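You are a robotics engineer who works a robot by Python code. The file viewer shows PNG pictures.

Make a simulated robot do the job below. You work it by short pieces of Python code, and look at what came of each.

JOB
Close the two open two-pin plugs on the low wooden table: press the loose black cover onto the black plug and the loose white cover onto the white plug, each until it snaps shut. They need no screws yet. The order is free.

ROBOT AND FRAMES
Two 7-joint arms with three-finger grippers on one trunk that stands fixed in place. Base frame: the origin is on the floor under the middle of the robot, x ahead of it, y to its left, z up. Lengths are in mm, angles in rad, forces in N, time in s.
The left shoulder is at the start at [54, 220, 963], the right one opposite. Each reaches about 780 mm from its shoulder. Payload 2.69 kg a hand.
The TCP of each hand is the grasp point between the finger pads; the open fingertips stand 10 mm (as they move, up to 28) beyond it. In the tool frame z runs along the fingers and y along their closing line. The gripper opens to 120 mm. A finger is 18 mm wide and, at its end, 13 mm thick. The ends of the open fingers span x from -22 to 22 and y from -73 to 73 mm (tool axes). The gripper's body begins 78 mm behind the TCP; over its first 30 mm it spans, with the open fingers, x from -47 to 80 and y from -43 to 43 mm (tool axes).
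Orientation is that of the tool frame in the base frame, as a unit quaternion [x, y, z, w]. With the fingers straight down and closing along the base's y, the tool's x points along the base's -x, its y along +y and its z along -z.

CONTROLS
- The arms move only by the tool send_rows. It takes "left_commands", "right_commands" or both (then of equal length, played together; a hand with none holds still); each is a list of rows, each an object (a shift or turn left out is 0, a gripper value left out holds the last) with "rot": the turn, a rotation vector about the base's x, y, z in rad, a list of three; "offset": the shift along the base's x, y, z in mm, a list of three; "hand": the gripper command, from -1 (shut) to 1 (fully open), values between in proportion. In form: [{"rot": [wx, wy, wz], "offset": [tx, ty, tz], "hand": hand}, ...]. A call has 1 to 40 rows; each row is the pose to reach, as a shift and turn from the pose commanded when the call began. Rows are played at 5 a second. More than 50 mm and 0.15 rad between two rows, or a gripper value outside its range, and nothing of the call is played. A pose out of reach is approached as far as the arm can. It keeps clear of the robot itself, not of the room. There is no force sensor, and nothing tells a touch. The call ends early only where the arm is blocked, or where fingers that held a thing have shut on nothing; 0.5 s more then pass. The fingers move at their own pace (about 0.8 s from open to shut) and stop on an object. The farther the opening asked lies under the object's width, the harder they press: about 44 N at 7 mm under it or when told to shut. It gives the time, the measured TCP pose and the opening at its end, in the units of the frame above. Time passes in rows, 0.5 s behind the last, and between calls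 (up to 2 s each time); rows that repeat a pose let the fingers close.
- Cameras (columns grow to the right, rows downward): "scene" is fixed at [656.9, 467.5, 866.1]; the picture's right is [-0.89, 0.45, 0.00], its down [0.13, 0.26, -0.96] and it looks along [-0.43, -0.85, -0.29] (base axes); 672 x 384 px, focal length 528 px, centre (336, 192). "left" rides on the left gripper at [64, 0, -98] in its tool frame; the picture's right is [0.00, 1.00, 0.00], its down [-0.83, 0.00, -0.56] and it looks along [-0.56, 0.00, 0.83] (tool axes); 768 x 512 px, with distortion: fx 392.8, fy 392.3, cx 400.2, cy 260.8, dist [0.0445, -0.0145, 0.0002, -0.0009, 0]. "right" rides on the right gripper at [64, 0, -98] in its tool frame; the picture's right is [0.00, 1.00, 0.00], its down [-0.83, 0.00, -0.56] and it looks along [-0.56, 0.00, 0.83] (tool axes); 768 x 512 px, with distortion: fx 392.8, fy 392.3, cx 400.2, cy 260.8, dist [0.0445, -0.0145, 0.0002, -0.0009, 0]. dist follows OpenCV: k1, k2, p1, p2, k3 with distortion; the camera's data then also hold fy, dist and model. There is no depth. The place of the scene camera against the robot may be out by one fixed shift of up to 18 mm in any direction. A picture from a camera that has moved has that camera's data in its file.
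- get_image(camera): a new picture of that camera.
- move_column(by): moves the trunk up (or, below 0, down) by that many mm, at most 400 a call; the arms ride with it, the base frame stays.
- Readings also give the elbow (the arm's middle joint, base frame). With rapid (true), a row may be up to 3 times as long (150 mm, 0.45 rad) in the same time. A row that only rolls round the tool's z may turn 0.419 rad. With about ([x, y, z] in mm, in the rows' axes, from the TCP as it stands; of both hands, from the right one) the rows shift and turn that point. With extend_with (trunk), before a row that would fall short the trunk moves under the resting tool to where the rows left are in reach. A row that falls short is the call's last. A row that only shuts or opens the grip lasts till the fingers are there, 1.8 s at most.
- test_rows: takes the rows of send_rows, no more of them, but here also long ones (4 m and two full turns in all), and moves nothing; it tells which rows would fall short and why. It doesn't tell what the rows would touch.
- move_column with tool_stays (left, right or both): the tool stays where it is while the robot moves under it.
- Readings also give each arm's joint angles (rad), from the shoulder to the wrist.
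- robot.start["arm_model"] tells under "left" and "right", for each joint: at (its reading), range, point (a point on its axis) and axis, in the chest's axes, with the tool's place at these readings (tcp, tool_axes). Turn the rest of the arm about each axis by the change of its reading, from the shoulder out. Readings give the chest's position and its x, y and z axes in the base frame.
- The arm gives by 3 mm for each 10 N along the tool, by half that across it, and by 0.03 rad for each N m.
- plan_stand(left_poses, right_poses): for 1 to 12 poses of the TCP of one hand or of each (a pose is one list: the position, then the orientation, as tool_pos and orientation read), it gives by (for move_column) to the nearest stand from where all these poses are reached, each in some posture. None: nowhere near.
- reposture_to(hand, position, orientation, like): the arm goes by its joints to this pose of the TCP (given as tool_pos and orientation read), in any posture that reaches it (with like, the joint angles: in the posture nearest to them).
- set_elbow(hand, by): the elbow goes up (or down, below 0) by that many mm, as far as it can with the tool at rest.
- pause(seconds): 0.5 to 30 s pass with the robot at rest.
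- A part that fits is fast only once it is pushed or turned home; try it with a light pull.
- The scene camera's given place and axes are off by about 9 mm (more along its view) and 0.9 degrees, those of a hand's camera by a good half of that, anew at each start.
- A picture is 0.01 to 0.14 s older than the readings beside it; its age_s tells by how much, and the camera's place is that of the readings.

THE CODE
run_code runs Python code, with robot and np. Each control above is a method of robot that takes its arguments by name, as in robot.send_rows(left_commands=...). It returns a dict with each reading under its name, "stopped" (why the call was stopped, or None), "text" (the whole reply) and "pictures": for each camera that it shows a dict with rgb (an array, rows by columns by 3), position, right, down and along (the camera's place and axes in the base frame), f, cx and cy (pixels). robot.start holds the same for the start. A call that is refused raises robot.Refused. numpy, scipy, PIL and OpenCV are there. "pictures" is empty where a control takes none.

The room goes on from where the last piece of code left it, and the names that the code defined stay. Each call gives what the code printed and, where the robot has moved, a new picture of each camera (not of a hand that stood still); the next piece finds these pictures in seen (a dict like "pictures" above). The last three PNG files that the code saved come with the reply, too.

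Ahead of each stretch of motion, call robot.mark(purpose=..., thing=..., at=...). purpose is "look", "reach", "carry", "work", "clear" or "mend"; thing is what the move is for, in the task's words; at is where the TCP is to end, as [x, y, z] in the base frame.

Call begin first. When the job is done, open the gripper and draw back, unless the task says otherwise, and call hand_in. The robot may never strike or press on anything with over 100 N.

Request:
begin()

```text
The code runs in /workdir/runs/start0.
t: 0.0
left_tool_pos: [463.6, 68.6, 797.8]
left_orientation: [0.0, 1.0, 0.0, 0.0]
left_finger_gap: 120.1
left_joint angles: [2.885, -0.075, 0.449, 1.548, -0.311, -0.913, 0.581]
left_elbow: [268.5, 186.3, 1160.5]
right_tool_pos: [403.7, -314.8, 724.8]
right_orientation: [0.0, 1.0, 0.0, 0.001]
right_finger_gap: 119.9
right_joint angles: [2.939, 0.161, -0.211, 1.946, 0.023, -0.496, -0.283]
right_elbow: [255.4, -276.0, 1169.1]
trunk travel left (down, up): [-335.0, 103.0]
chest position: [35.6, -1.1, 971.9]
chest axes: [[0.8873, 0.0, -0.4611], [0.0, 1.0, 0.0], [0.4611, 0.0, 0.8873]]
at 0 s; pictures: scene, right, left
```

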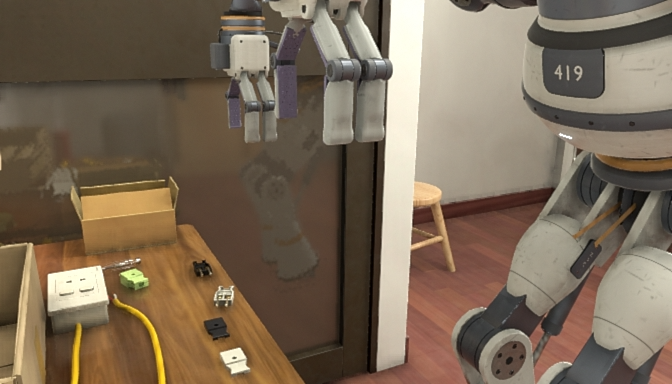

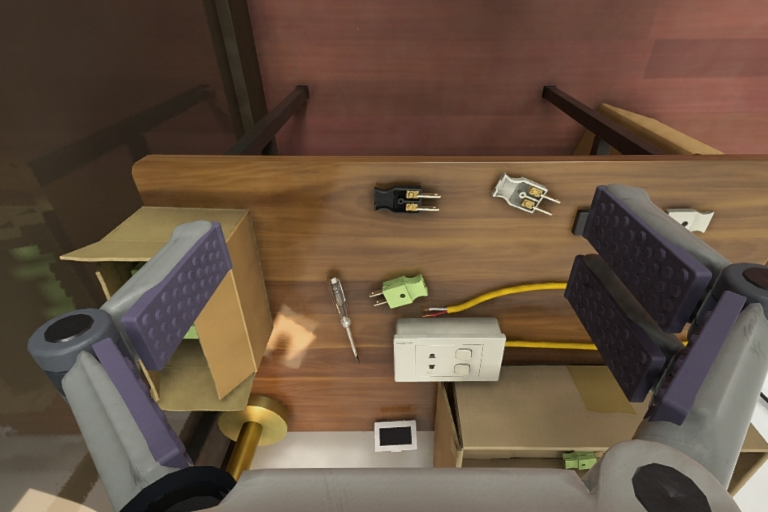

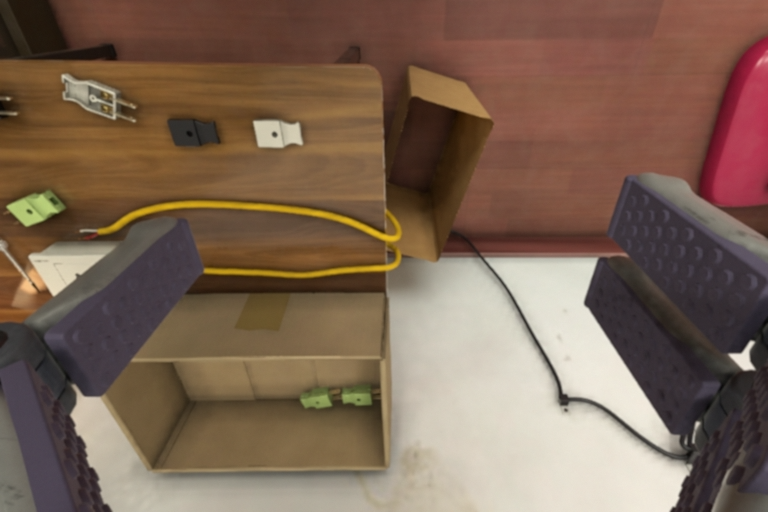

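```python
import cv2, json
from PIL import Image
S=robot.start
print([k for k in S])
for k,v in S['pictures'].items():
    print(k,{a:(b if a!='rgb' else b.shape) for a,b in v.items()})
print(S['arm_model'])
def crop(p,box,s,name):
    im=Image.fromarray(p['rgb']).crop(box)
    im=im.resize((im.width*s,im.height*s),Image.BICUBIC); im.save(name)
P0=S['pictures']
crop(P0['scene'],(170,240,290,384),7,'a.png')
crop(P0['right'],(350,150,730,260),4,'b.png')
crop(P0['left'],(0,50,330,180),4,'c.png')
```

```text
['stopped', 'text', 't', 'left_tool_pos', 'left_orientation', 'left_finger_gap', 'left_joint angles', 'left_elbow', 'right_tool_pos', 'right_orientation', 'right_finger_gap', 'right_joint angles', 'right_elbow', 'trunk travel left (down, up)', 'chest position', 'chest axes', 'pictures', 'arm_model']
scene {'position': array([656.9, 467.5, 866.1]), 'right': array([-0.8939,  0.4483,  0.    ]), 'down': array([ 0.1308,  0.2608, -0.9565]), 'along': array([-0.4288, -0.855 , -0.2918]), 'f': 527.5, 'cx': 336.0, 'cy': 192.0, 'age_s': 0.081, 'rgb': (384, 672, 3)}
right {'position': array([ 339.1, -315.1,  821.8]), 'right': array([-0.0028,  1.    , -0.0016]), 'down': array([0.8306, 0.0033, 0.5569]), 'along': array([ 5.569e-01,  2.000e-04, -8.306e-01]), 'f': 392.8, 'cx': 400.2, 'cy': 260.8, 'fy': 392.3, 'dist': array([ 0.0445, -0.0145,  0.0002, -0.0009,  0.    ]), 'model': 'radial', 'age_s': 0.048, 'rgb': (512, 768, 3)}
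left {'position': array([399.1,  69.2, 894.4]), 'right': array([0.0027, 1.    , 0.0018]), 'down': array([ 0.8315, -0.0032,  0.5555]), 'along': array([ 0.5555,  0.    , -0.8315]), 'f': 392.8, 'cx': 400.2, 'cy': 260.8, 'fy': 392.3, 'dist': array([ 0.0445, -0.0145,  0.0002, -0.0009,  0.    ]), 'model': 'radial', 'age_s': 0.035, 'rgb': (512, 768, 3)}
{'left': {'at': [2.88433, -0.07435, 0.4489, 1.54741, -0.31084, -0.91281, 0.58119], 'range': [[-1.15192, 2.96706], [-0.40143, 2.56563], [-2.56563, 2.56563], [0.03491, 2.51327], [-2.86234, 2.86234], [-2.00713, 2.00713], [-3.00197, 3.00197]], 'point': [[20.0, 154.2, 0.0], [20.0, 220.2, 0.0], [42.2, 213.7, 84.3], [118.3, 186.3, 273.5], [199.6, 147.1, 280.5], [358.4, 67.8, 237.0], [383.8, 67.8, 188.2]], 'axis': [[0.0, -1.0, 0.0], [-0.9671, 0.0, 0.2544], [-0.2537, 0.0743, -0.9644], [0.4367, 0.8984, -0.0457], [-0.8688, 0.4344, 0.2377], [-0.4872, -0.8358, -0.2533], [-0.4612, -0.0001, 0.8873]], 'slides': [False, False, False, False, False, False, False], 'tcp': [460.1, 67.8, 41.5], 'tool_axes': [[-0.8873, 0.0, -0.4612], [0.0, 1.0, 0.0001], [0.4612, 0.0001, -0.8873]]}, 'right': {'at': [2.93844, 0.16057, -0.21101, 1.94622, 0.02251, -0.49655, -0.28344], 'range': [[-1.15192, 2.96706], [-0.40143, 2.56563], [-2.56563, 2.56563], [0.03491, 2.51327], [-2.86234, 2.86234], [-2.00713, 2.00713], [-3.00197, 3.00197]], 'point': [[20.0, -154.2, 0.0], [20.0, -220.2, 0.0], [37.4, -234.2, 84.5], [104.9, -272.7, 275.0], [189.9, -290.5, 249.2], [338.2, -315.0, 145.3], [363.6, -315.0, 96.5]], 'axis': [[0.0, -1.0, 0.0], [0.9794, 0.0, -0.2017], [0.1991, -0.1599, 0.9668], [0.2368, 0.9652, 0.1109], [0.8117, -0.1338, -0.5685], [-0.2487, -0.9599, -0.1292], [0.462, -0.0003, -0.8869]], 'slides': [False, False, False, False, False, False, False], 'tcp': [440.0, -315.0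, -50.2], 'tool_axes': [[-0.8869, 0.0006, -0.462], [0.0007, 1.0, 0.0], [0.462, -0.0003, -0.8869]]}}
at 0 s; pictures: a.png, b.png, c.png
```

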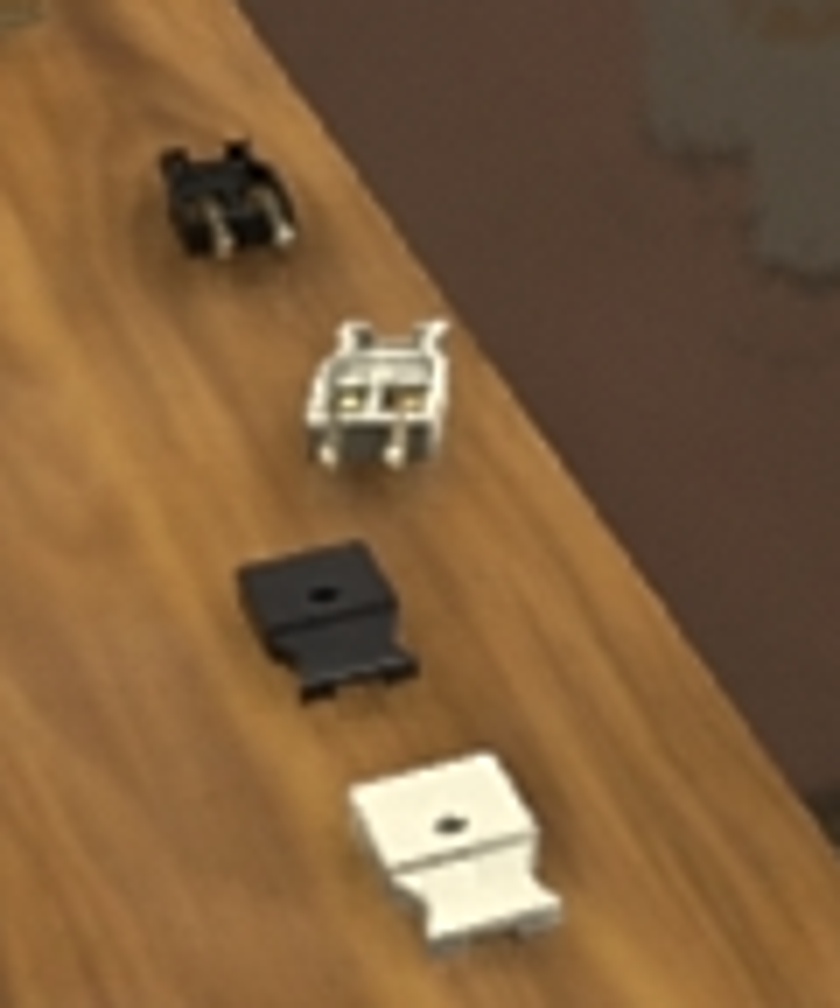

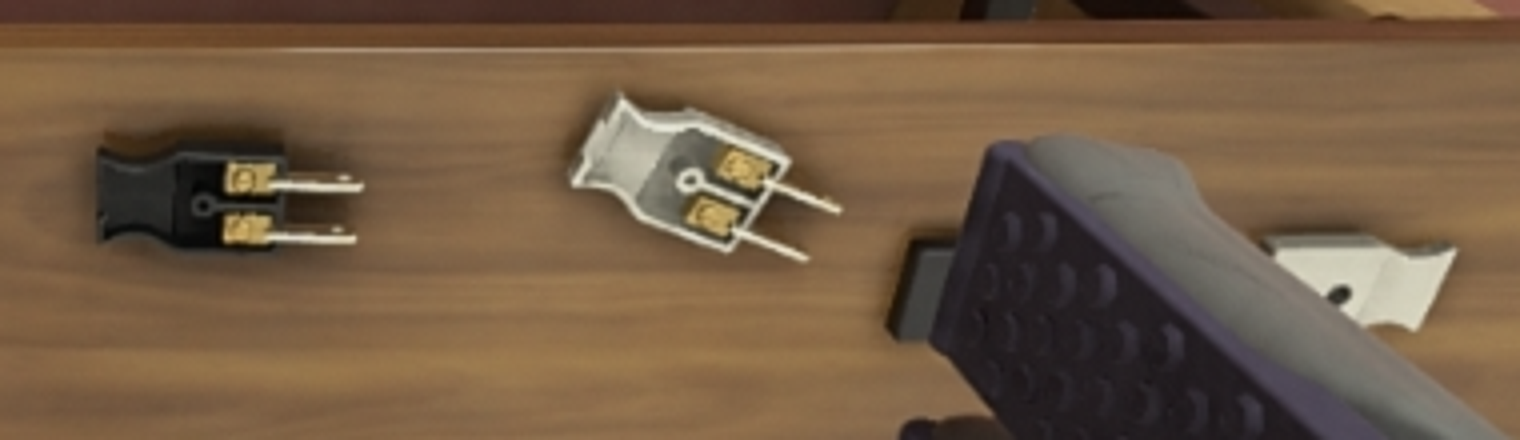

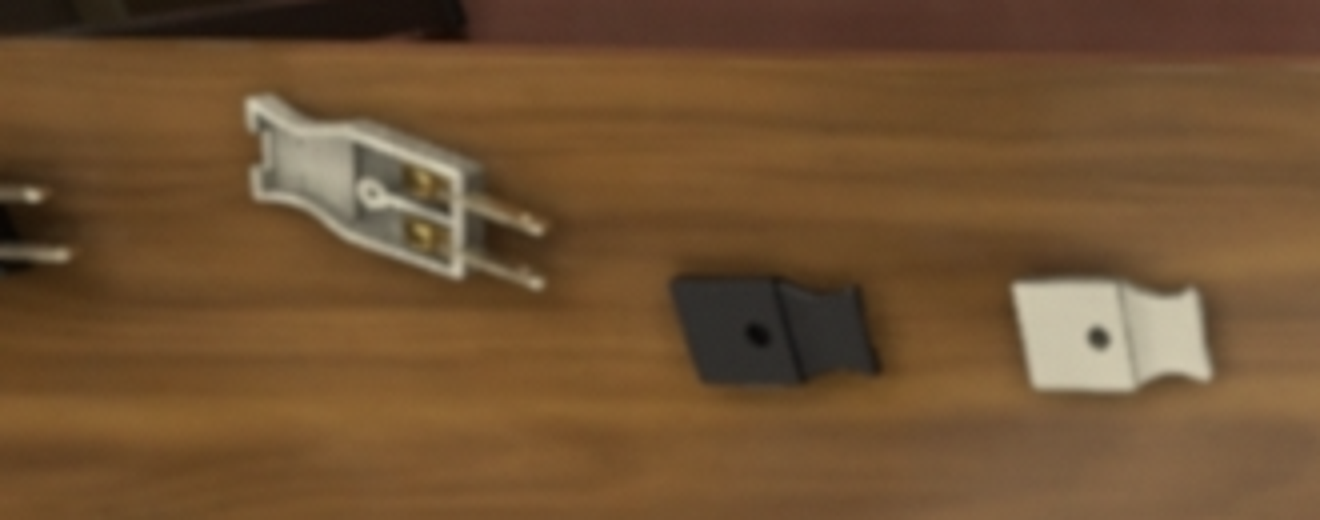

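```python
from scipy.spatial.transform import Rotation as R
from scipy.optimize import least_squares
np.set_printoptions(precision=2,suppress=True,linewidth=150)
def KD(p):
    return np.array([[p['f'],0,p['cx']],[0,p.get('fy',p['f']),p['cy']],[0,0,1.]]), np.array(p.get('dist',np.zeros(5)),float)
def ray(p,uv):
    K,D=KD(p)
    n=cv2.undistortPoints(np.array([[uv]],float),K,D)[0,0]
    d=p['right']*n[0]+p['down']*n[1]+p['along']
    return np.array(p['position'],float),d/np.linalg.norm(d)
def proj(p,X):
    K,D=KD(p); X=np.atleast_2d(X).astype(float)
    M=np.array([p['right'],p['down'],p['along']])
    Xc=(X-p['position'])@M.T
    return cv2.projectPoints(Xc,np.zeros(3),np.zeros(3),K,D)[0][:,0]
def tri(obs):
    A=np.zeros((3,3));b=np.zeros(3)
    rs=[ray(p,uv) for p,uv in obs]
    for o,d in rs:
        M=np.eye(3)-np.outer(d,d);A+=M;b+=M@o
    X=np.linalg.solve(A,b)
    return X,[round(float(np.linalg.norm(np.cross(X-o,d))),1) for o,d in rs]
def onz(p,uv,z):
    o,d=ray(p,uv);return o+d*(z-o[2])/d[2]
r=lambda u,v:(P0['right'],(350+u/4-.5,150+v/4-.5))
l=lambda u,v:(P0['left'],(u/4-.5,50+v/4-.5))
s=lambda u,v:(P0['scene'],(170+u/7-.5,240+v/7-.5))
print('wboss',tri([r(690,181),l(372,193)]))
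print('wpin1',tri([r(841,210),l(545,230)]),tri([r(841,210),l(545,230),s(395,457)]))
print('wpin2',tri([r(808,259),l(543,285)]),tri([r(808,259),l(543,285),s(327,457)]))
print('wcov hole',tri([r(1339,296),l(1098,338)]),tri([r(1339,296),l(1098,338),s(450,824)]))
print('bcov hole',tri([l(758,335),s(322,594)]))
print('bpin',tri([r(362,187),l(46,194)]),tri([r(355,239),l(70,254)]))
```

```text
wboss (array([ 479.61, -210.02,  507.2 ]), [1.3, 1.3])
wpin1 (array([ 487.41, -175.53,  505.57]), [1.1, 1.1]) (array([ 492.61, -177.45,  504.  ]), [4.1, 5.8, 9.4])
wpin2 (array([ 499.37, -180.29,  506.08]), [0.8, 0.8]) (array([ 504.77, -182.23,  504.44]), [4.4, 5.6, 9.5])
wcov hole (array([512.74, -55.29, 498.74]), [0.7, 0.7]) (array([516.79, -57.44, 499.99]), [4.0, 5.4, 9.4])
bcov hole (array([ 519.1 , -143.64,  496.53]), [7.3, 7.3])
bpin (array([ 480.13, -280.66,  509.07]), [1.3, 1.3]) (array([ 492.58, -281.59,  509.73]), [1.0, 1.0])
at 0 s; pictures: none, as the robot has not moved
```

```python
for n,pts,z in [('bcov',[l(672,278),l(703,383),l(803,383),l(778,278),l(858,287),l(880,374),l(758,335)],499),
              ('wcov',[l(1013,283),l(1033,388),l(1135,390),l(1120,283),l(1197,290),l(1212,379),l(1098,338)],499),
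              ('bplug',[r(285,156),r(281,250),r(180,250),r(180,154),r(98,150),r(100,243),r(204,205)],507),
              ('wplug',[r(791,160),r(729,251),r(637,216),r(695,122),r(621,96),r(573,186),r(690,181)],507)]:
    print(n); print(np.array([onz(p,uv,z) for p,uv in pts]))
def Rz(a): return R.from_rotvec([0,0,a])
R0=R.from_quat([0,1,0,0])
def q(yawdeg): return (Rz(np.radians(yawdeg))*R0).as_quat().tolist()
poses=[[513,-145,518]+q(-90),[513,-60,518]+q(-90),[486,-308,528]+q(90),[482,-205,528]+q(67)]
print(robot.plan_stand(right_poses=poses)['text'])
p0=np.array(S['right_tool_pos'])
rows=[{'offset':(np.array(p)-p0).tolist(),'rot':[0,0,np.radians(y)]} for p,y in [([513,-145,570],-90),([513,-145,518],-90),([500,-220,580],0),([486,-308,560],90),([486,-308,520],90),([500,-200,580],0),([513,-60,570],-90),([513,-60,518],-90),([500,-130,580],0),([482,-205,520],67)]]
print(robot.test_rows(right_commands=rows)['text'])
```

```text
bcov
[[ 498.45 -153.56  499.  ]
 [ 523.65 -154.52  499.  ]
 [ 523.47 -130.03  499.  ]
 [ 498.22 -128.55  499.  ]
 [ 500.16 -110.16  499.  ]
 [ 521.09 -110.49  499.  ]
 [ 511.75 -137.44  499.  ]]
wcov
[[498.95 -72.91 499.  ]
 [524.38 -73.49 499.  ]
 [524.77 -48.16 499.  ]
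 [498.8  -47.23 499.  ]
 [500.35 -28.94 499.  ]
 [521.94 -28.48 499.  ]
 [511.93 -54.99 499.  ]]
bplug
[[ 475.35 -297.6   507.  ]
 [ 497.74 -297.77  507.  ]
 [ 497.82 -320.24  507.  ]
 [ 474.97 -320.11  507.  ]
 [ 474.13 -337.64  507.  ]
 [ 496.17 -337.98  507.  ]
 [ 486.87 -314.94  507.  ]]
wplug
[[ 476.21 -189.51  507.  ]
 [ 497.82 -198.51  507.  ]
 [ 489.32 -220.13  507.  ]
 [ 467.6  -211.43  507.  ]
 [ 461.84 -227.84  507.  ]
 [ 482.21 -235.05  507.  ]
 [ 481.04 -210.08  507.  ]]
by: -200.0
every row is in reach
at 0 s; pictures: scene
```

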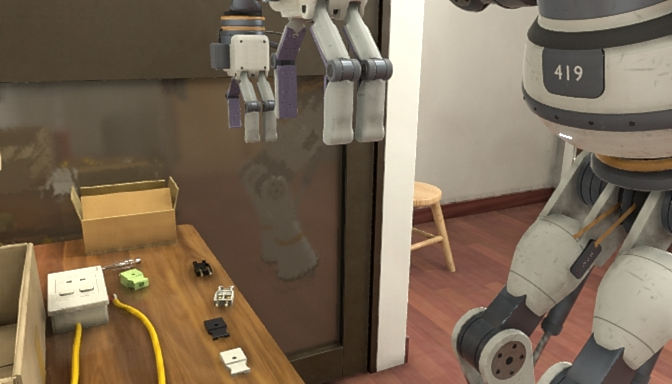

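```python
for p in poses: print(p[:3],robot.plan_stand(right_poses=[p])['text'])
AM=S['arm_model']['right']
def fk(qj,st=S):
    T=np.eye(4)
    for i in range(7):
        a=np.array(AM['axis'][i]);a=a/np.linalg.norm(a);pt=np.array(AM['point'][i])
        Ri=R.from_rotvec(a*(qj[i]-AM['at'][i])).as_matrix()
        Ti=np.eye(4);Ti[:3,:3]=Ri;Ti[:3,3]=pt-Ri@pt
        T=T@Ti
    C=np.array(st['chest axes']).T
    pos=C@(T[:3,:3]@np.array(AM['tcp'])+T[:3,3])+np.array(st['chest position'])
    Rm=C@T[:3,:3]@np.array(AM['tool_axes']).T
    return pos,Rm
print(fk(S['right_joint angles']))
rg=np.array(AM['range'])
qj=np.array(S['right_joint angles'])
for p,y in [([513,-145,570],-90),([513,-145,518],-90),([500,-220,580],0),([486,-308,560],90),([486,-308,520],90),([500,-200,580],0),([513,-60,570],-90),([513,-60,518],-90),([500,-130,580],0),([482,-205,520],67)]:
    Rt=R.from_quat(q(y))
    q0=qj.copy()
    def f(x):
        a,b=fk(x); return np.r_[a-p,300*(R.from_matrix(b)*Rt.inv()).as_rotvec(),(x-q0)]
    so=least_squares(f,q0,bounds=(rg[:,0],rg[:,1]));qj=so.x;print(p,y,qj,np.abs(so.fun[:6]).max().round(2))
```

```text
[513, -145, 518] by: -200.0
[513, -60, 518] by: -200.0
[486, -308, 528] by: -100.0
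[482, -205, 528] by: -100.0
(array([ 403.2 , -316.12,  724.67]), array([[-1.,  0.,  0.],
       [ 0.,  1.,  0.],
       [-0.,  0., -1.]]))
[513, -145, 570] -90 [ 2.24 -0.36 -0.29  1.18  0.59 -0.66  1.39] 0.01
[513, -145, 518] -90 [ 2.06 -0.33 -0.33  1.01  0.57 -0.65  1.43] 0.0
[500, -220, 580] 0 [ 2.34  0.03  0.04  1.33 -0.09 -0.53  0.07] 0.01
[486, -308, 560] 90 [ 2.27  0.4   0.25  1.32 -0.66 -0.57 -1.33] 0.01
[486, -308, 520] 90 [ 2.13  0.39  0.29  1.2  -0.65 -0.55 -1.36] 0.0
[500, -200, 580] 0 [ 2.34 -0.06  0.    1.33  0.03 -0.53  0.03] 0.01
[513, -60, 570] -90 [ 2.21 -0.4  -0.08  1.02  0.21 -0.71  1.8 ] 0.01
[513, -60, 518] -90 [ 2.01 -0.39 -0.13  0.82  0.18 -0.72  1.83] 0.0
[500, -130, 580] 0 [ 2.3  -0.06  0.25  1.27 -0.41 -0.59  0.47] 0.01
[482, -205, 520] 67 [ 2.14  0.21  0.37  1.28 -0.82 -0.54 -0.59] 0.0
at 0 s; pictures: scene
```

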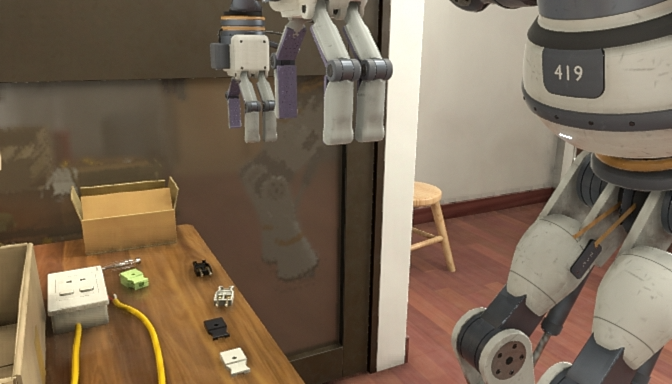

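```python
cmd={'p':np.array(S['right_tool_pos'],float),'R':R.from_quat(S['right_orientation']),'h':1.0}
LOG=[]
def g2h(g): return g/60.-1
def snap(tag):
    o=robot.get_image(camera='right')
    LOG.append({'tag':tag,'pic':o['pictures']['right'],'o':o})
    return o
def path_rows(pts,Rs,hs):
    return [{'offset':(p-cmd['p']).tolist(),'rot':(Rr*cmd['R'].inv()).as_rotvec().tolist(),'hand':float(h)} for p,Rr,h in zip(pts,Rs,hs)]
def play(pts,Rs,hs):
    global last
    o=robot.send_rows(right_commands=path_rows(pts,Rs,hs))
    cmd.update(p=np.array(pts[-1],float),R=Rs[-1],h=hs[-1]); last=o
    e=(R.from_quat(o['right_orientation'])*cmd['R'].inv()).as_rotvec()
    print('stopped',o['stopped'],'t',o['t'],'pos',o['right_tool_pos'],'cmd',cmd['p'],'roterr(mrad)',e*1000,'gap',o['right_finger_gap'])
    return o
def move(p,Rt=None,gap=None,n=None,h=None):
    p=np.array(p,float); Rt=cmd['R'] if Rt is None else Rt
    h1=cmd['h'] if gap is None else g2h(gap)
    if h is not None: h1=h
    w=(Rt*cmd['R'].inv()).as_rotvec()
    if n is None: n=int(max(3,np.ceil(np.linalg.norm(p-cmd['p'])/22),np.ceil(np.linalg.norm(w)/0.095)))
    t=np.arange(1,n+1)/n; s_=t*t*(3-2*t)
    return play([cmd['p']+(p-cmd['p'])*a for a in s_],[R.from_rotvec(w*a)*cmd['R'] for a in s_],[cmd['h']+(h1-cmd['h'])*a for a in s_])
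def Y(d): return Rz(np.radians(d))*R0
LOG.append({'tag':'start','pic':P0['right'],'o':S})
robot.mark(purpose='reach',thing='loose black cover',at=[511,-141,520])
o=move([455,-235,635],Y(-43),gap=80)
print(o['text'])
o=snap('way1');print(o['text'])
```

```text
stopped None t 2.1 pos [455.3, -234.3, 635.4] cmd [ 455. -235.  635.] roterr(mrad) [-3.72  1.47  3.22] gap 81.6
t: 2.1
left_tool_pos: [463.6, 68.6, 797.8]
left_orientation: [0.0, 1.0, 0.0, 0.0]
left_finger_gap: 120.1
left_joint angles: [2.885, -0.075, 0.449, 1.548, -0.311, -0.913, 0.581]
left_elbow: [268.5, 186.3, 1160.5]
right_tool_pos: [455.3, -234.3, 635.4]
right_orientation: [0.365, 0.931, -0.002, 0.0]
right_finger_gap: 81.6
right_joint angles: [2.574, -0.115, -0.159, 1.681, 0.442, -0.461, 0.367]
right_elbow: [319.7, -193.2, 1083.7]
right joints allow a turn about the tool's z of: [1.571, -4.538]
trunk travel left (down, up): [-335.0, 103.0]
chest position: [35.6, -1.1, 971.9]
chest axes: [[0.8874, 0.0, -0.4611], [0.0, 1.0, 0.0], [0.4611, 0.0, 0.8874]]
taken
at 2 s; pictures: scene, right
```

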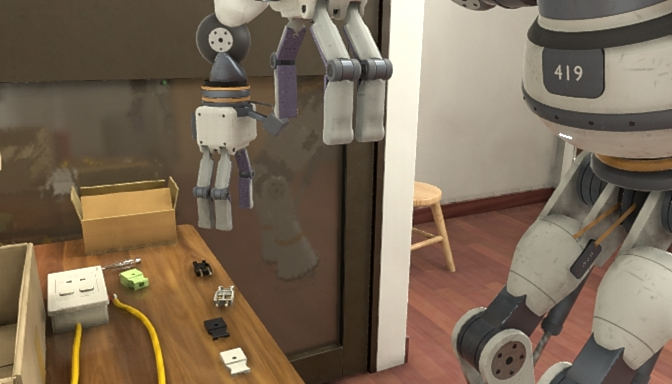

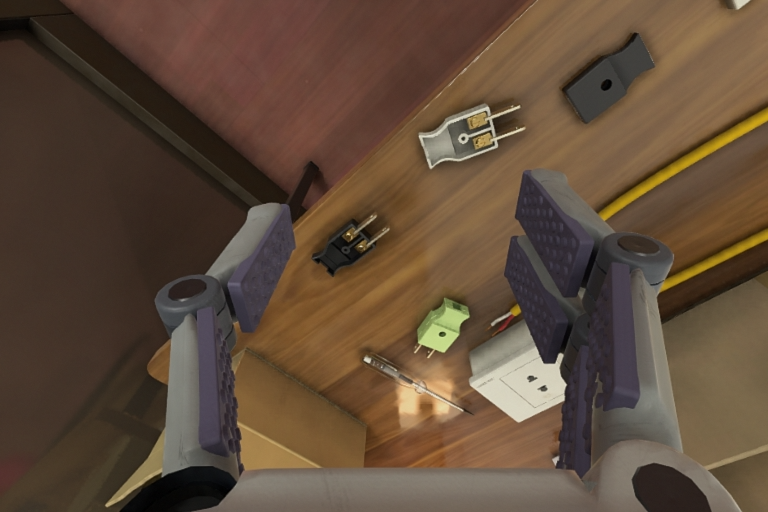

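```python
def zoom(p,box,s,name,gam=1.0,pts=None,polys=None):
    x0,y0,x1,y1=box
    im=p['rgb'][y0:y1,x0:x1].astype(np.float32)/255
    im=cv2.resize(im,None,fx=s,fy=s,interpolation=cv2.INTER_CUBIC).clip(0,1)**gam
    im=np.ascontiguousarray((im*255).astype(np.uint8))
    T=lambda uv:(np.round(((np.atleast_2d(uv)-[x0,y0]+.5)*s-.5)*16)).astype(np.int32)
    if pts is not None:
        for a in T(pts): cv2.circle(im,tuple(int(b) for b in a),40,(255,0,0),1,cv2.LINE_AA,4)
    for i,pl in enumerate(polys or []):
        cv2.polylines(im,[T(pl)],False,[(255,0,0),(0,255,0),(0,160,255),(255,0,255)][i%4],1,cv2.LINE_AA,4)
    Image.fromarray(im).save(name)
def unz(box,s): return lambda u,v:(box[0]+(u+.5)/s-.5,box[1]+(v+.5)/s-.5)
def avgpic(cam='right',n=6):
    ps=[robot.get_image(camera=cam)['pictures'][cam] for i in range(n)]
    p=dict(ps[-1]);p['rgb']=np.mean([a['rgb'].astype(np.float32) for a in ps],0);return p
p1=avgpic(); LOG[-1]['pic']=p1; LOG[-1]['o']=last
print({k:v for k,v in p1.items() if k!='rgb'})
zoom(p1,(405,85,535,180),8,'a.png')
zoom(p1,(300,200,400,285),10,'b.png',.6)
zoom(p1,(550,25,670,135),8,'c.png',.6)
```

```text
{'position': array([ 408.8, -190.4,  731.3]), 'right': array([ 0.68,  0.74, -0.  ]), 'down': array([ 0.61, -0.56,  0.56]), 'along': array([ 0.41, -0.38, -0.83]), 'f': 392.8, 'cx': 400.2, 'cy': 260.8, 'fy': 392.3, 'dist': array([ 0.04, -0.01,  0.  , -0.  ,  0.  ]), 'model': 'radial', 'age_s': 0.028}
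at 2 s; pictures: a.png, b.png, c.png
```

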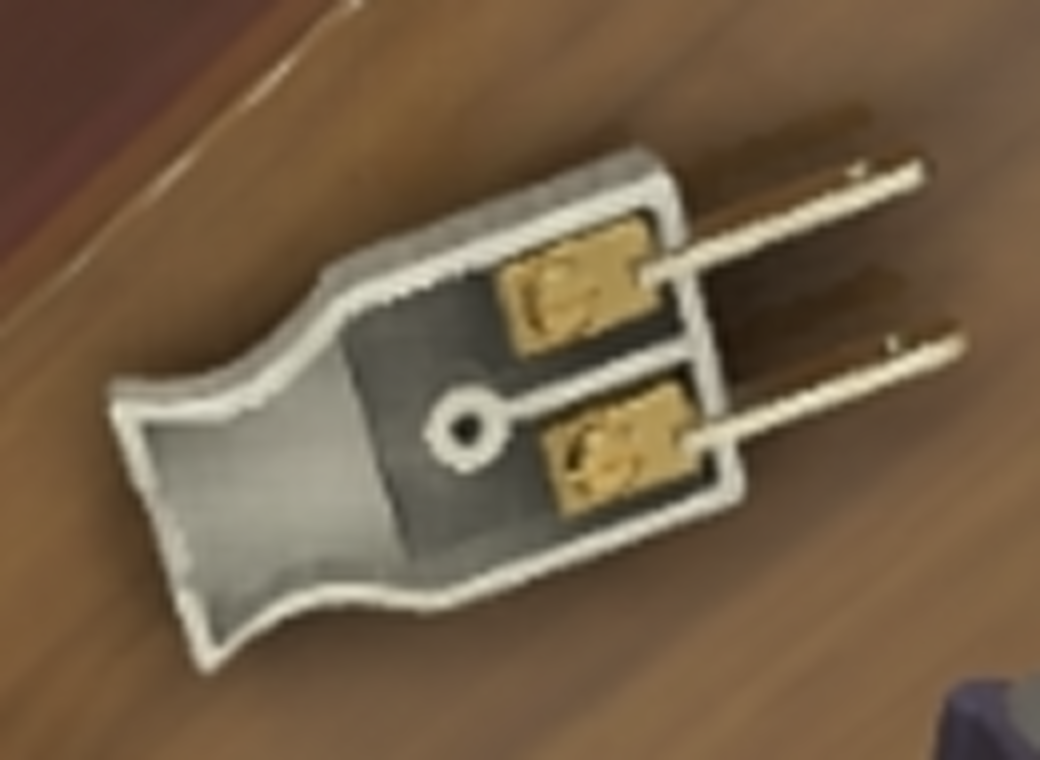

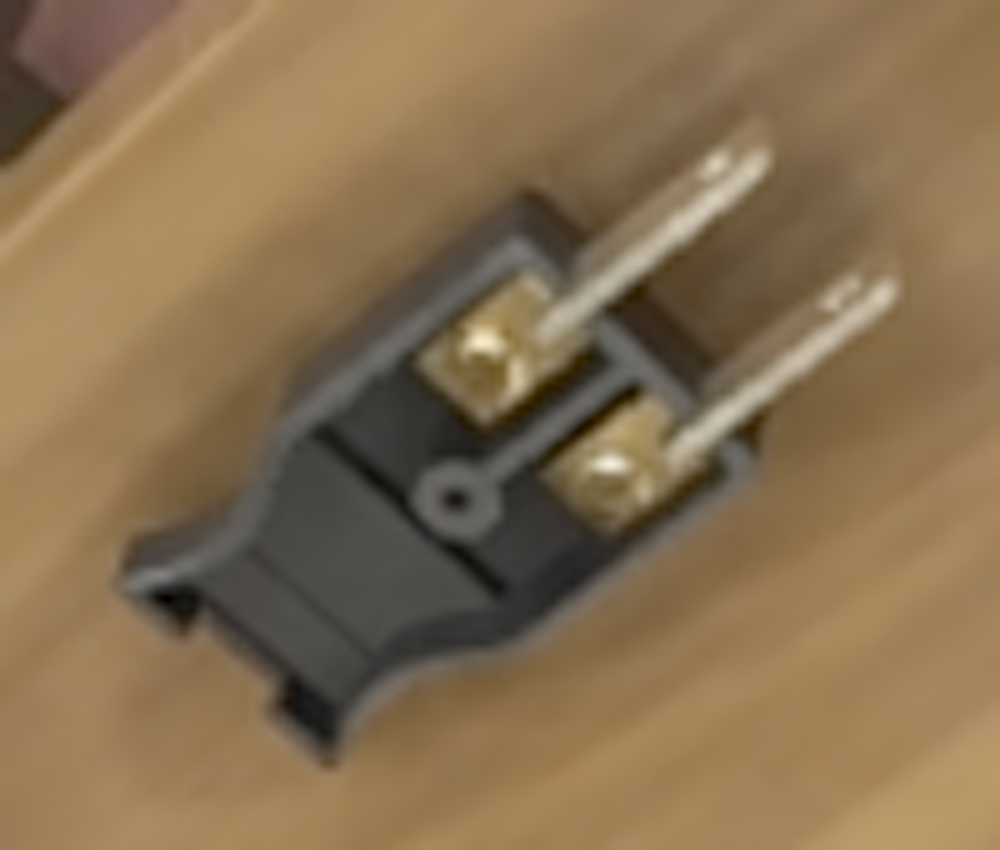

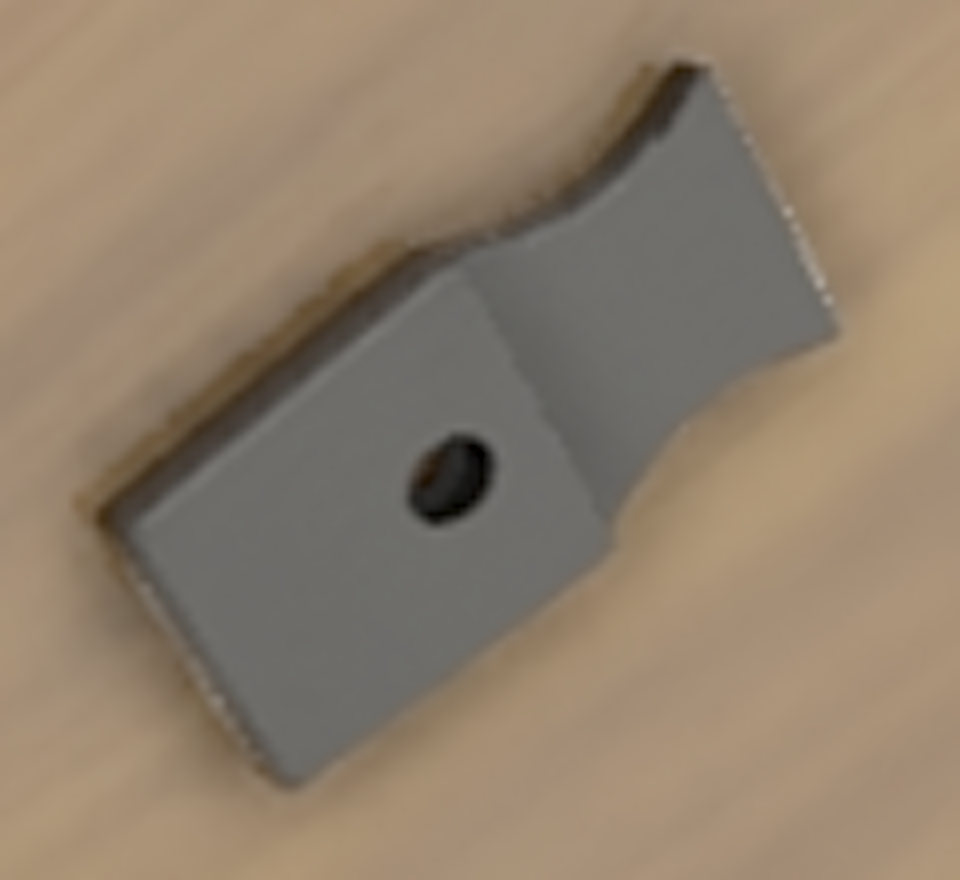

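```python
a=unz((405,85),8);b=unz((300,200),10);c=unz((550,25),8)
r0=unz((350,150),4); l0=unz((0,50),4)
OBS={0:{'wp_boss':r0(690,181),'bp_boss':r0(204,205),'wp_pinL':r0(841,210),'wp_pinR':r0(808,259),'bp_pinL':r0(362,187),'bp_pinR':r0(355,239),'wc_hole':r0(1339,296)},
     1:{'wp_boss':a(466,428),'bp_boss':b(455,500),'wp_pinL':a(924,172),'wp_pinR':a(964,345),'bp_pinL':b(770,153),'bp_pinR':b(897,286),'bc_hole':c(451,479)}}
for k in OBS[1]:
    if k in OBS[0]: print(k,tri([(P0['right'],OBS[0][k]),(p1,OBS[1][k])]))
print('bc',tri([(P0['left'],l0(758,335)),(p1,OBS[1]['bc_hole'])]))
for z in (499,504):
    print(np.array([onz(p1,c(*u),z) for u in [(128,535),(292,790),(615,545),(460,262),(705,66),(840,333),(451,479)]]))
print(np.array([onz(p1,a(*u),507) for u in [(668,170),(746,495),(430,610),(330,297),(110,402),(205,672),(466,428)]]))
```

```text
wp_boss (array([ 481.58, -209.86,  506.62]), [0.2, 0.2])
bp_boss (array([ 488.03, -314.86,  505.27]), [0.2, 0.2])
wp_pinL (array([ 487.89, -176.84,  508.5 ]), [0.6, 0.6])
wp_pinR (array([ 499.83, -181.04,  507.95]), [0.4, 0.4])
bp_pinL (array([ 483.52, -280.44,  505.6 ]), [0.2, 0.2])
bp_pinR (array([ 496.15, -281.21,  505.41]), [0.2, 0.2])
bc (array([ 512.32, -136.95,  500.41]), [0.8, 0.8])
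[[ 502.25 -154.22  499.  ]
 [ 525.36 -154.16  499.  ]
 [ 525.32 -130.56  499.  ]
 [ 502.06 -130.41  499.  ]
 [ 502.21 -114.34  499.  ]
 [ 522.87 -114.32  499.  ]
 [ 513.87 -136.72  499.  ]]
[[ 500.24 -155.    504.  ]
 [ 522.86 -154.94  504.  ]
 [ 522.81 -131.85  504.  ]
 [ 500.05 -131.7   504.  ]
 [ 500.2  -115.97  504.  ]
 [ 520.41 -115.96  504.  ]
 [ 511.61 -137.88  504.  ]]
[[ 477.18 -189.42  507.  ]
 [ 499.07 -198.12  507.  ]
 [ 490.46 -219.87  507.  ]
 [ 468.18 -211.35  507.  ]
 [ 463.28 -227.24  507.  ]
 [ 482.92 -235.01  507.  ]
 [ 481.7  -209.9   507.  ]]
at 2 s; pictures: none, as the robot has not moved
```

```python
o=move([513,-142,552],Y(-90),gap=42)
def rec(tag):
    p=avgpic(); LOG.append({'tag':tag,'pic':p,'o':last,'cmd':dict(cmd)}); print('view',len(LOG)-1); return p
p2=rec('hover bc')
zoom(p2,(280,130,520,330),5,'a.png',.7)
```

```text
stopped None t 4.6 pos [513.0, -142.2, 553.3] cmd [ 513. -142.  552.] roterr(mrad) [ 1.41 -1.41 -1.41] gap 42.6
view 2
at 5 s; pictures: scene, right, a.png
```

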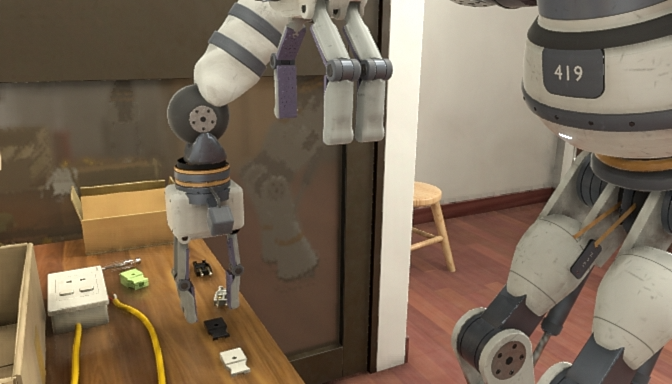

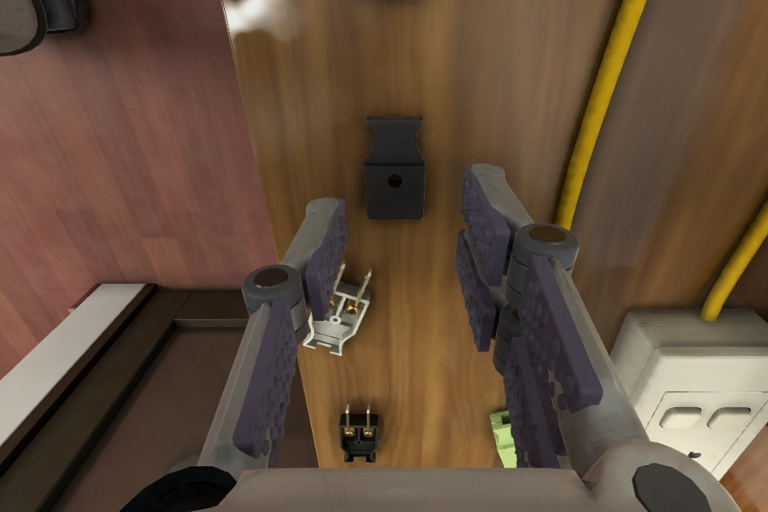

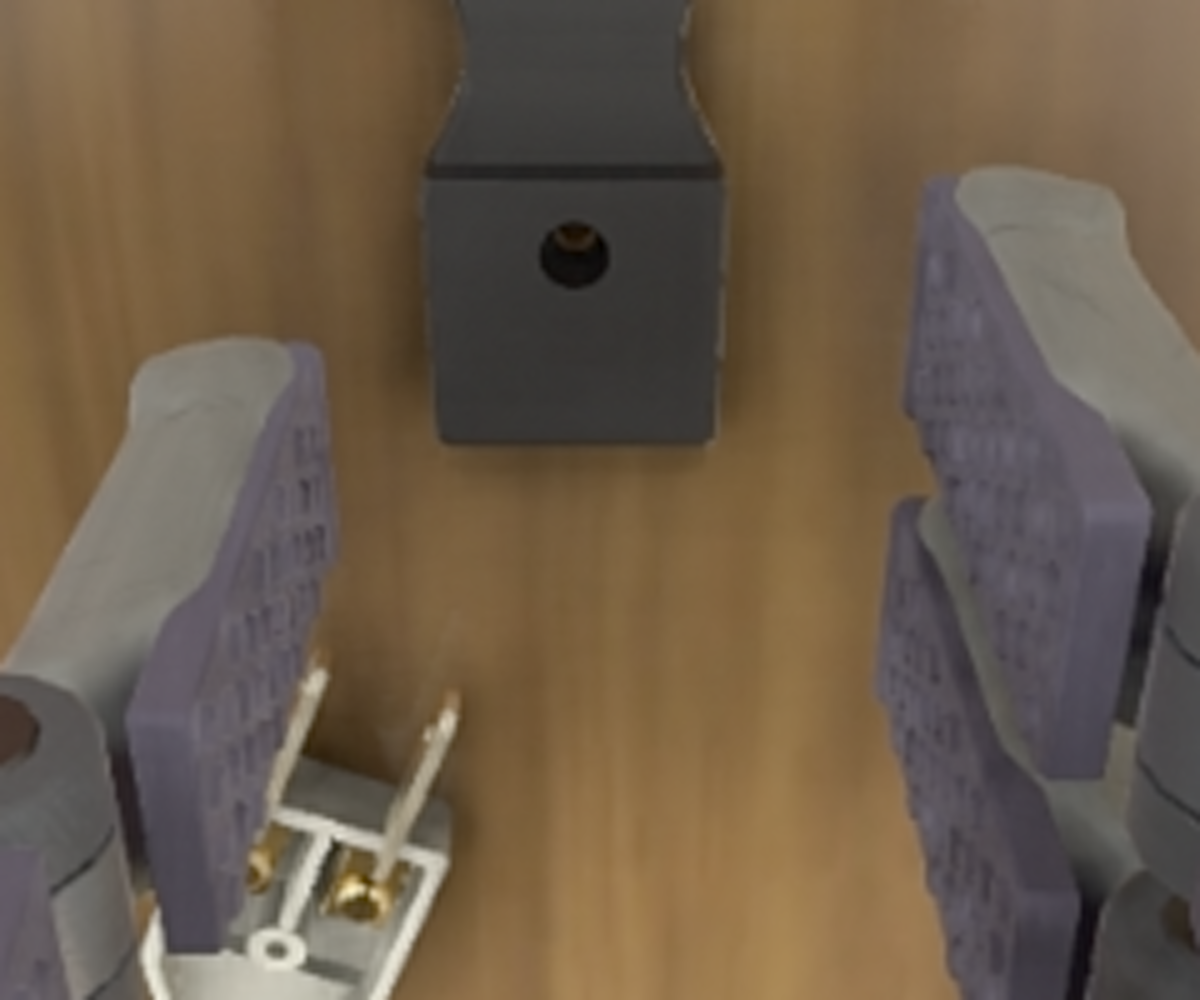

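```python
zoom(p2,(345,105,445,230),8,'a.png',.6)
zoom(p2,(290,255,390,365),8,'b.png',.8)
zoom(p2,(320,395,400,470),12,'c.png',.5)
```

```text
at 5 s; pictures: a.png, b.png, c.png
```

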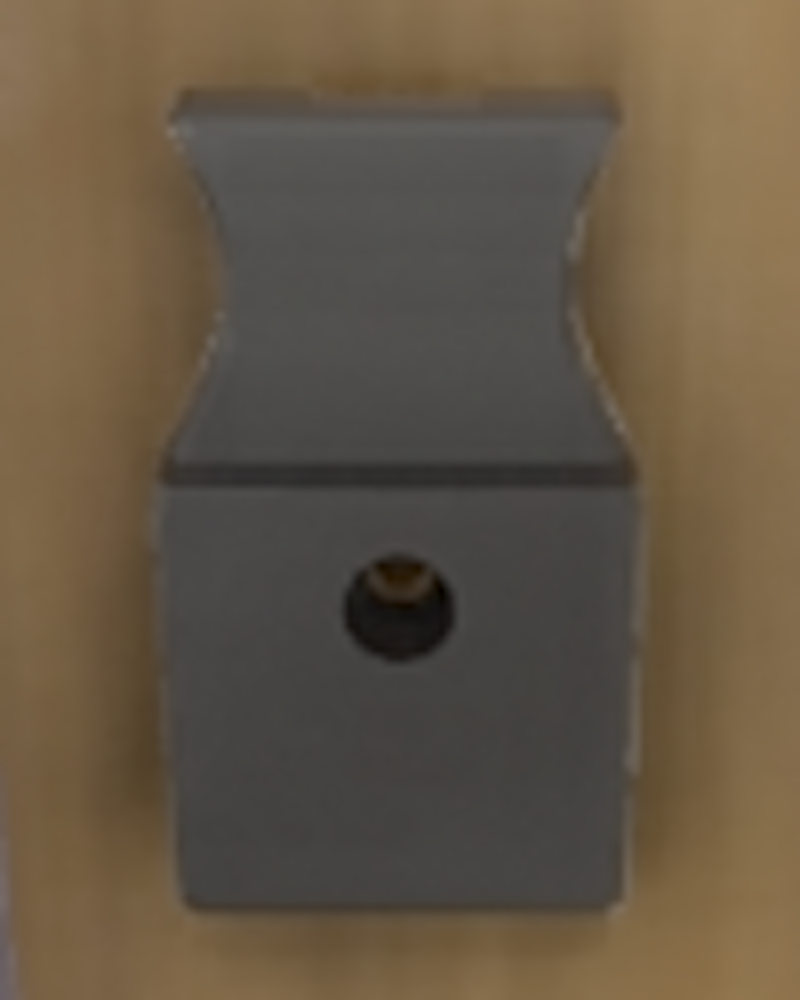

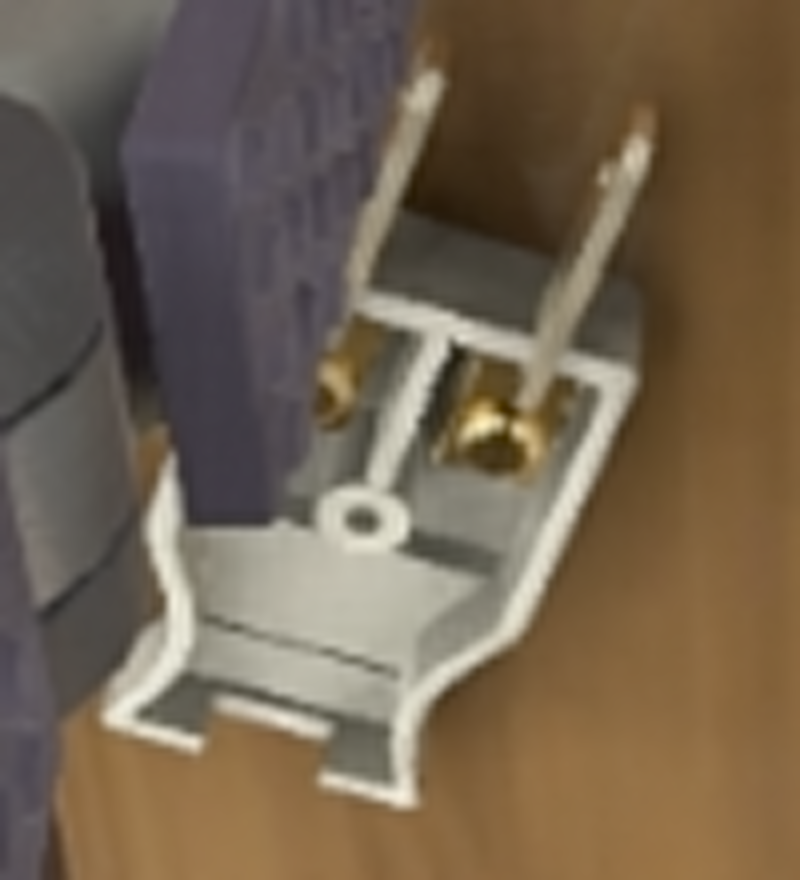

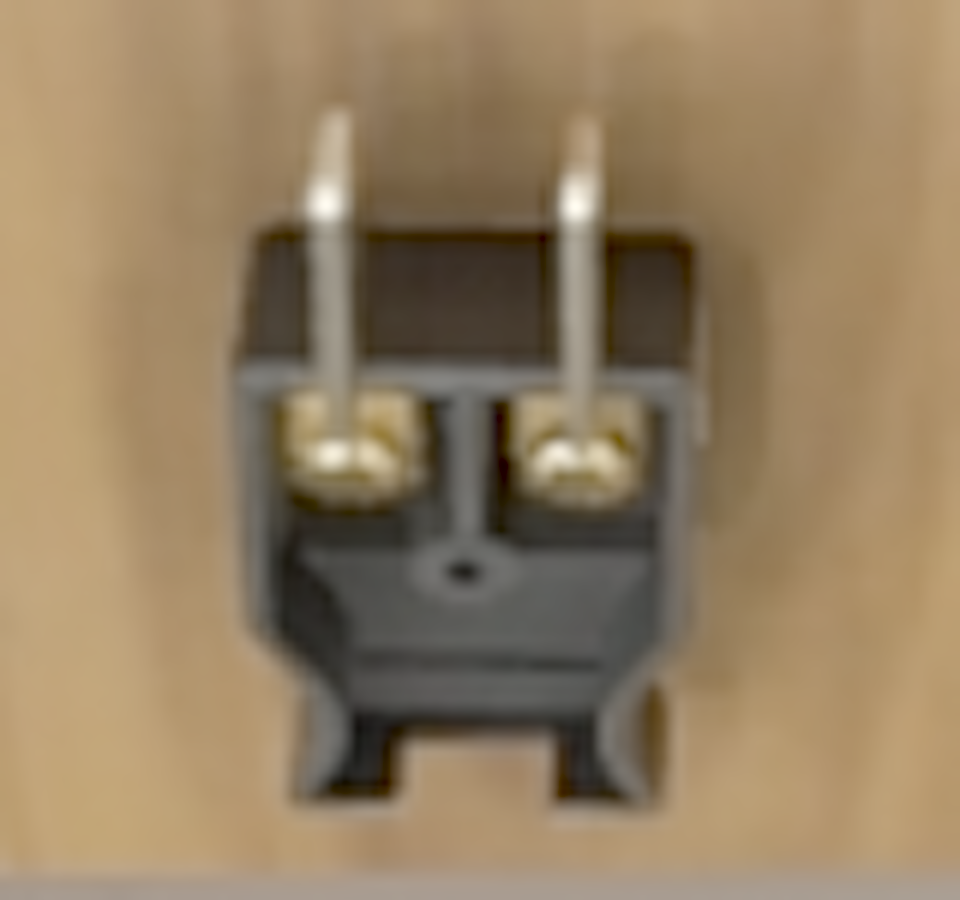

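```python
pl2=avgpic('left');ps2=avgpic('scene')
zoom(pl2,(0,0,384,256),3,'a.png',.8)
zoom(ps2,(160,250,280,384),7,'b.png',.8)
zoom(P0['right'],(360,165,570,225),7,'c.png',.6)
```

```text
at 5 s; pictures: a.png, b.png, c.png
```

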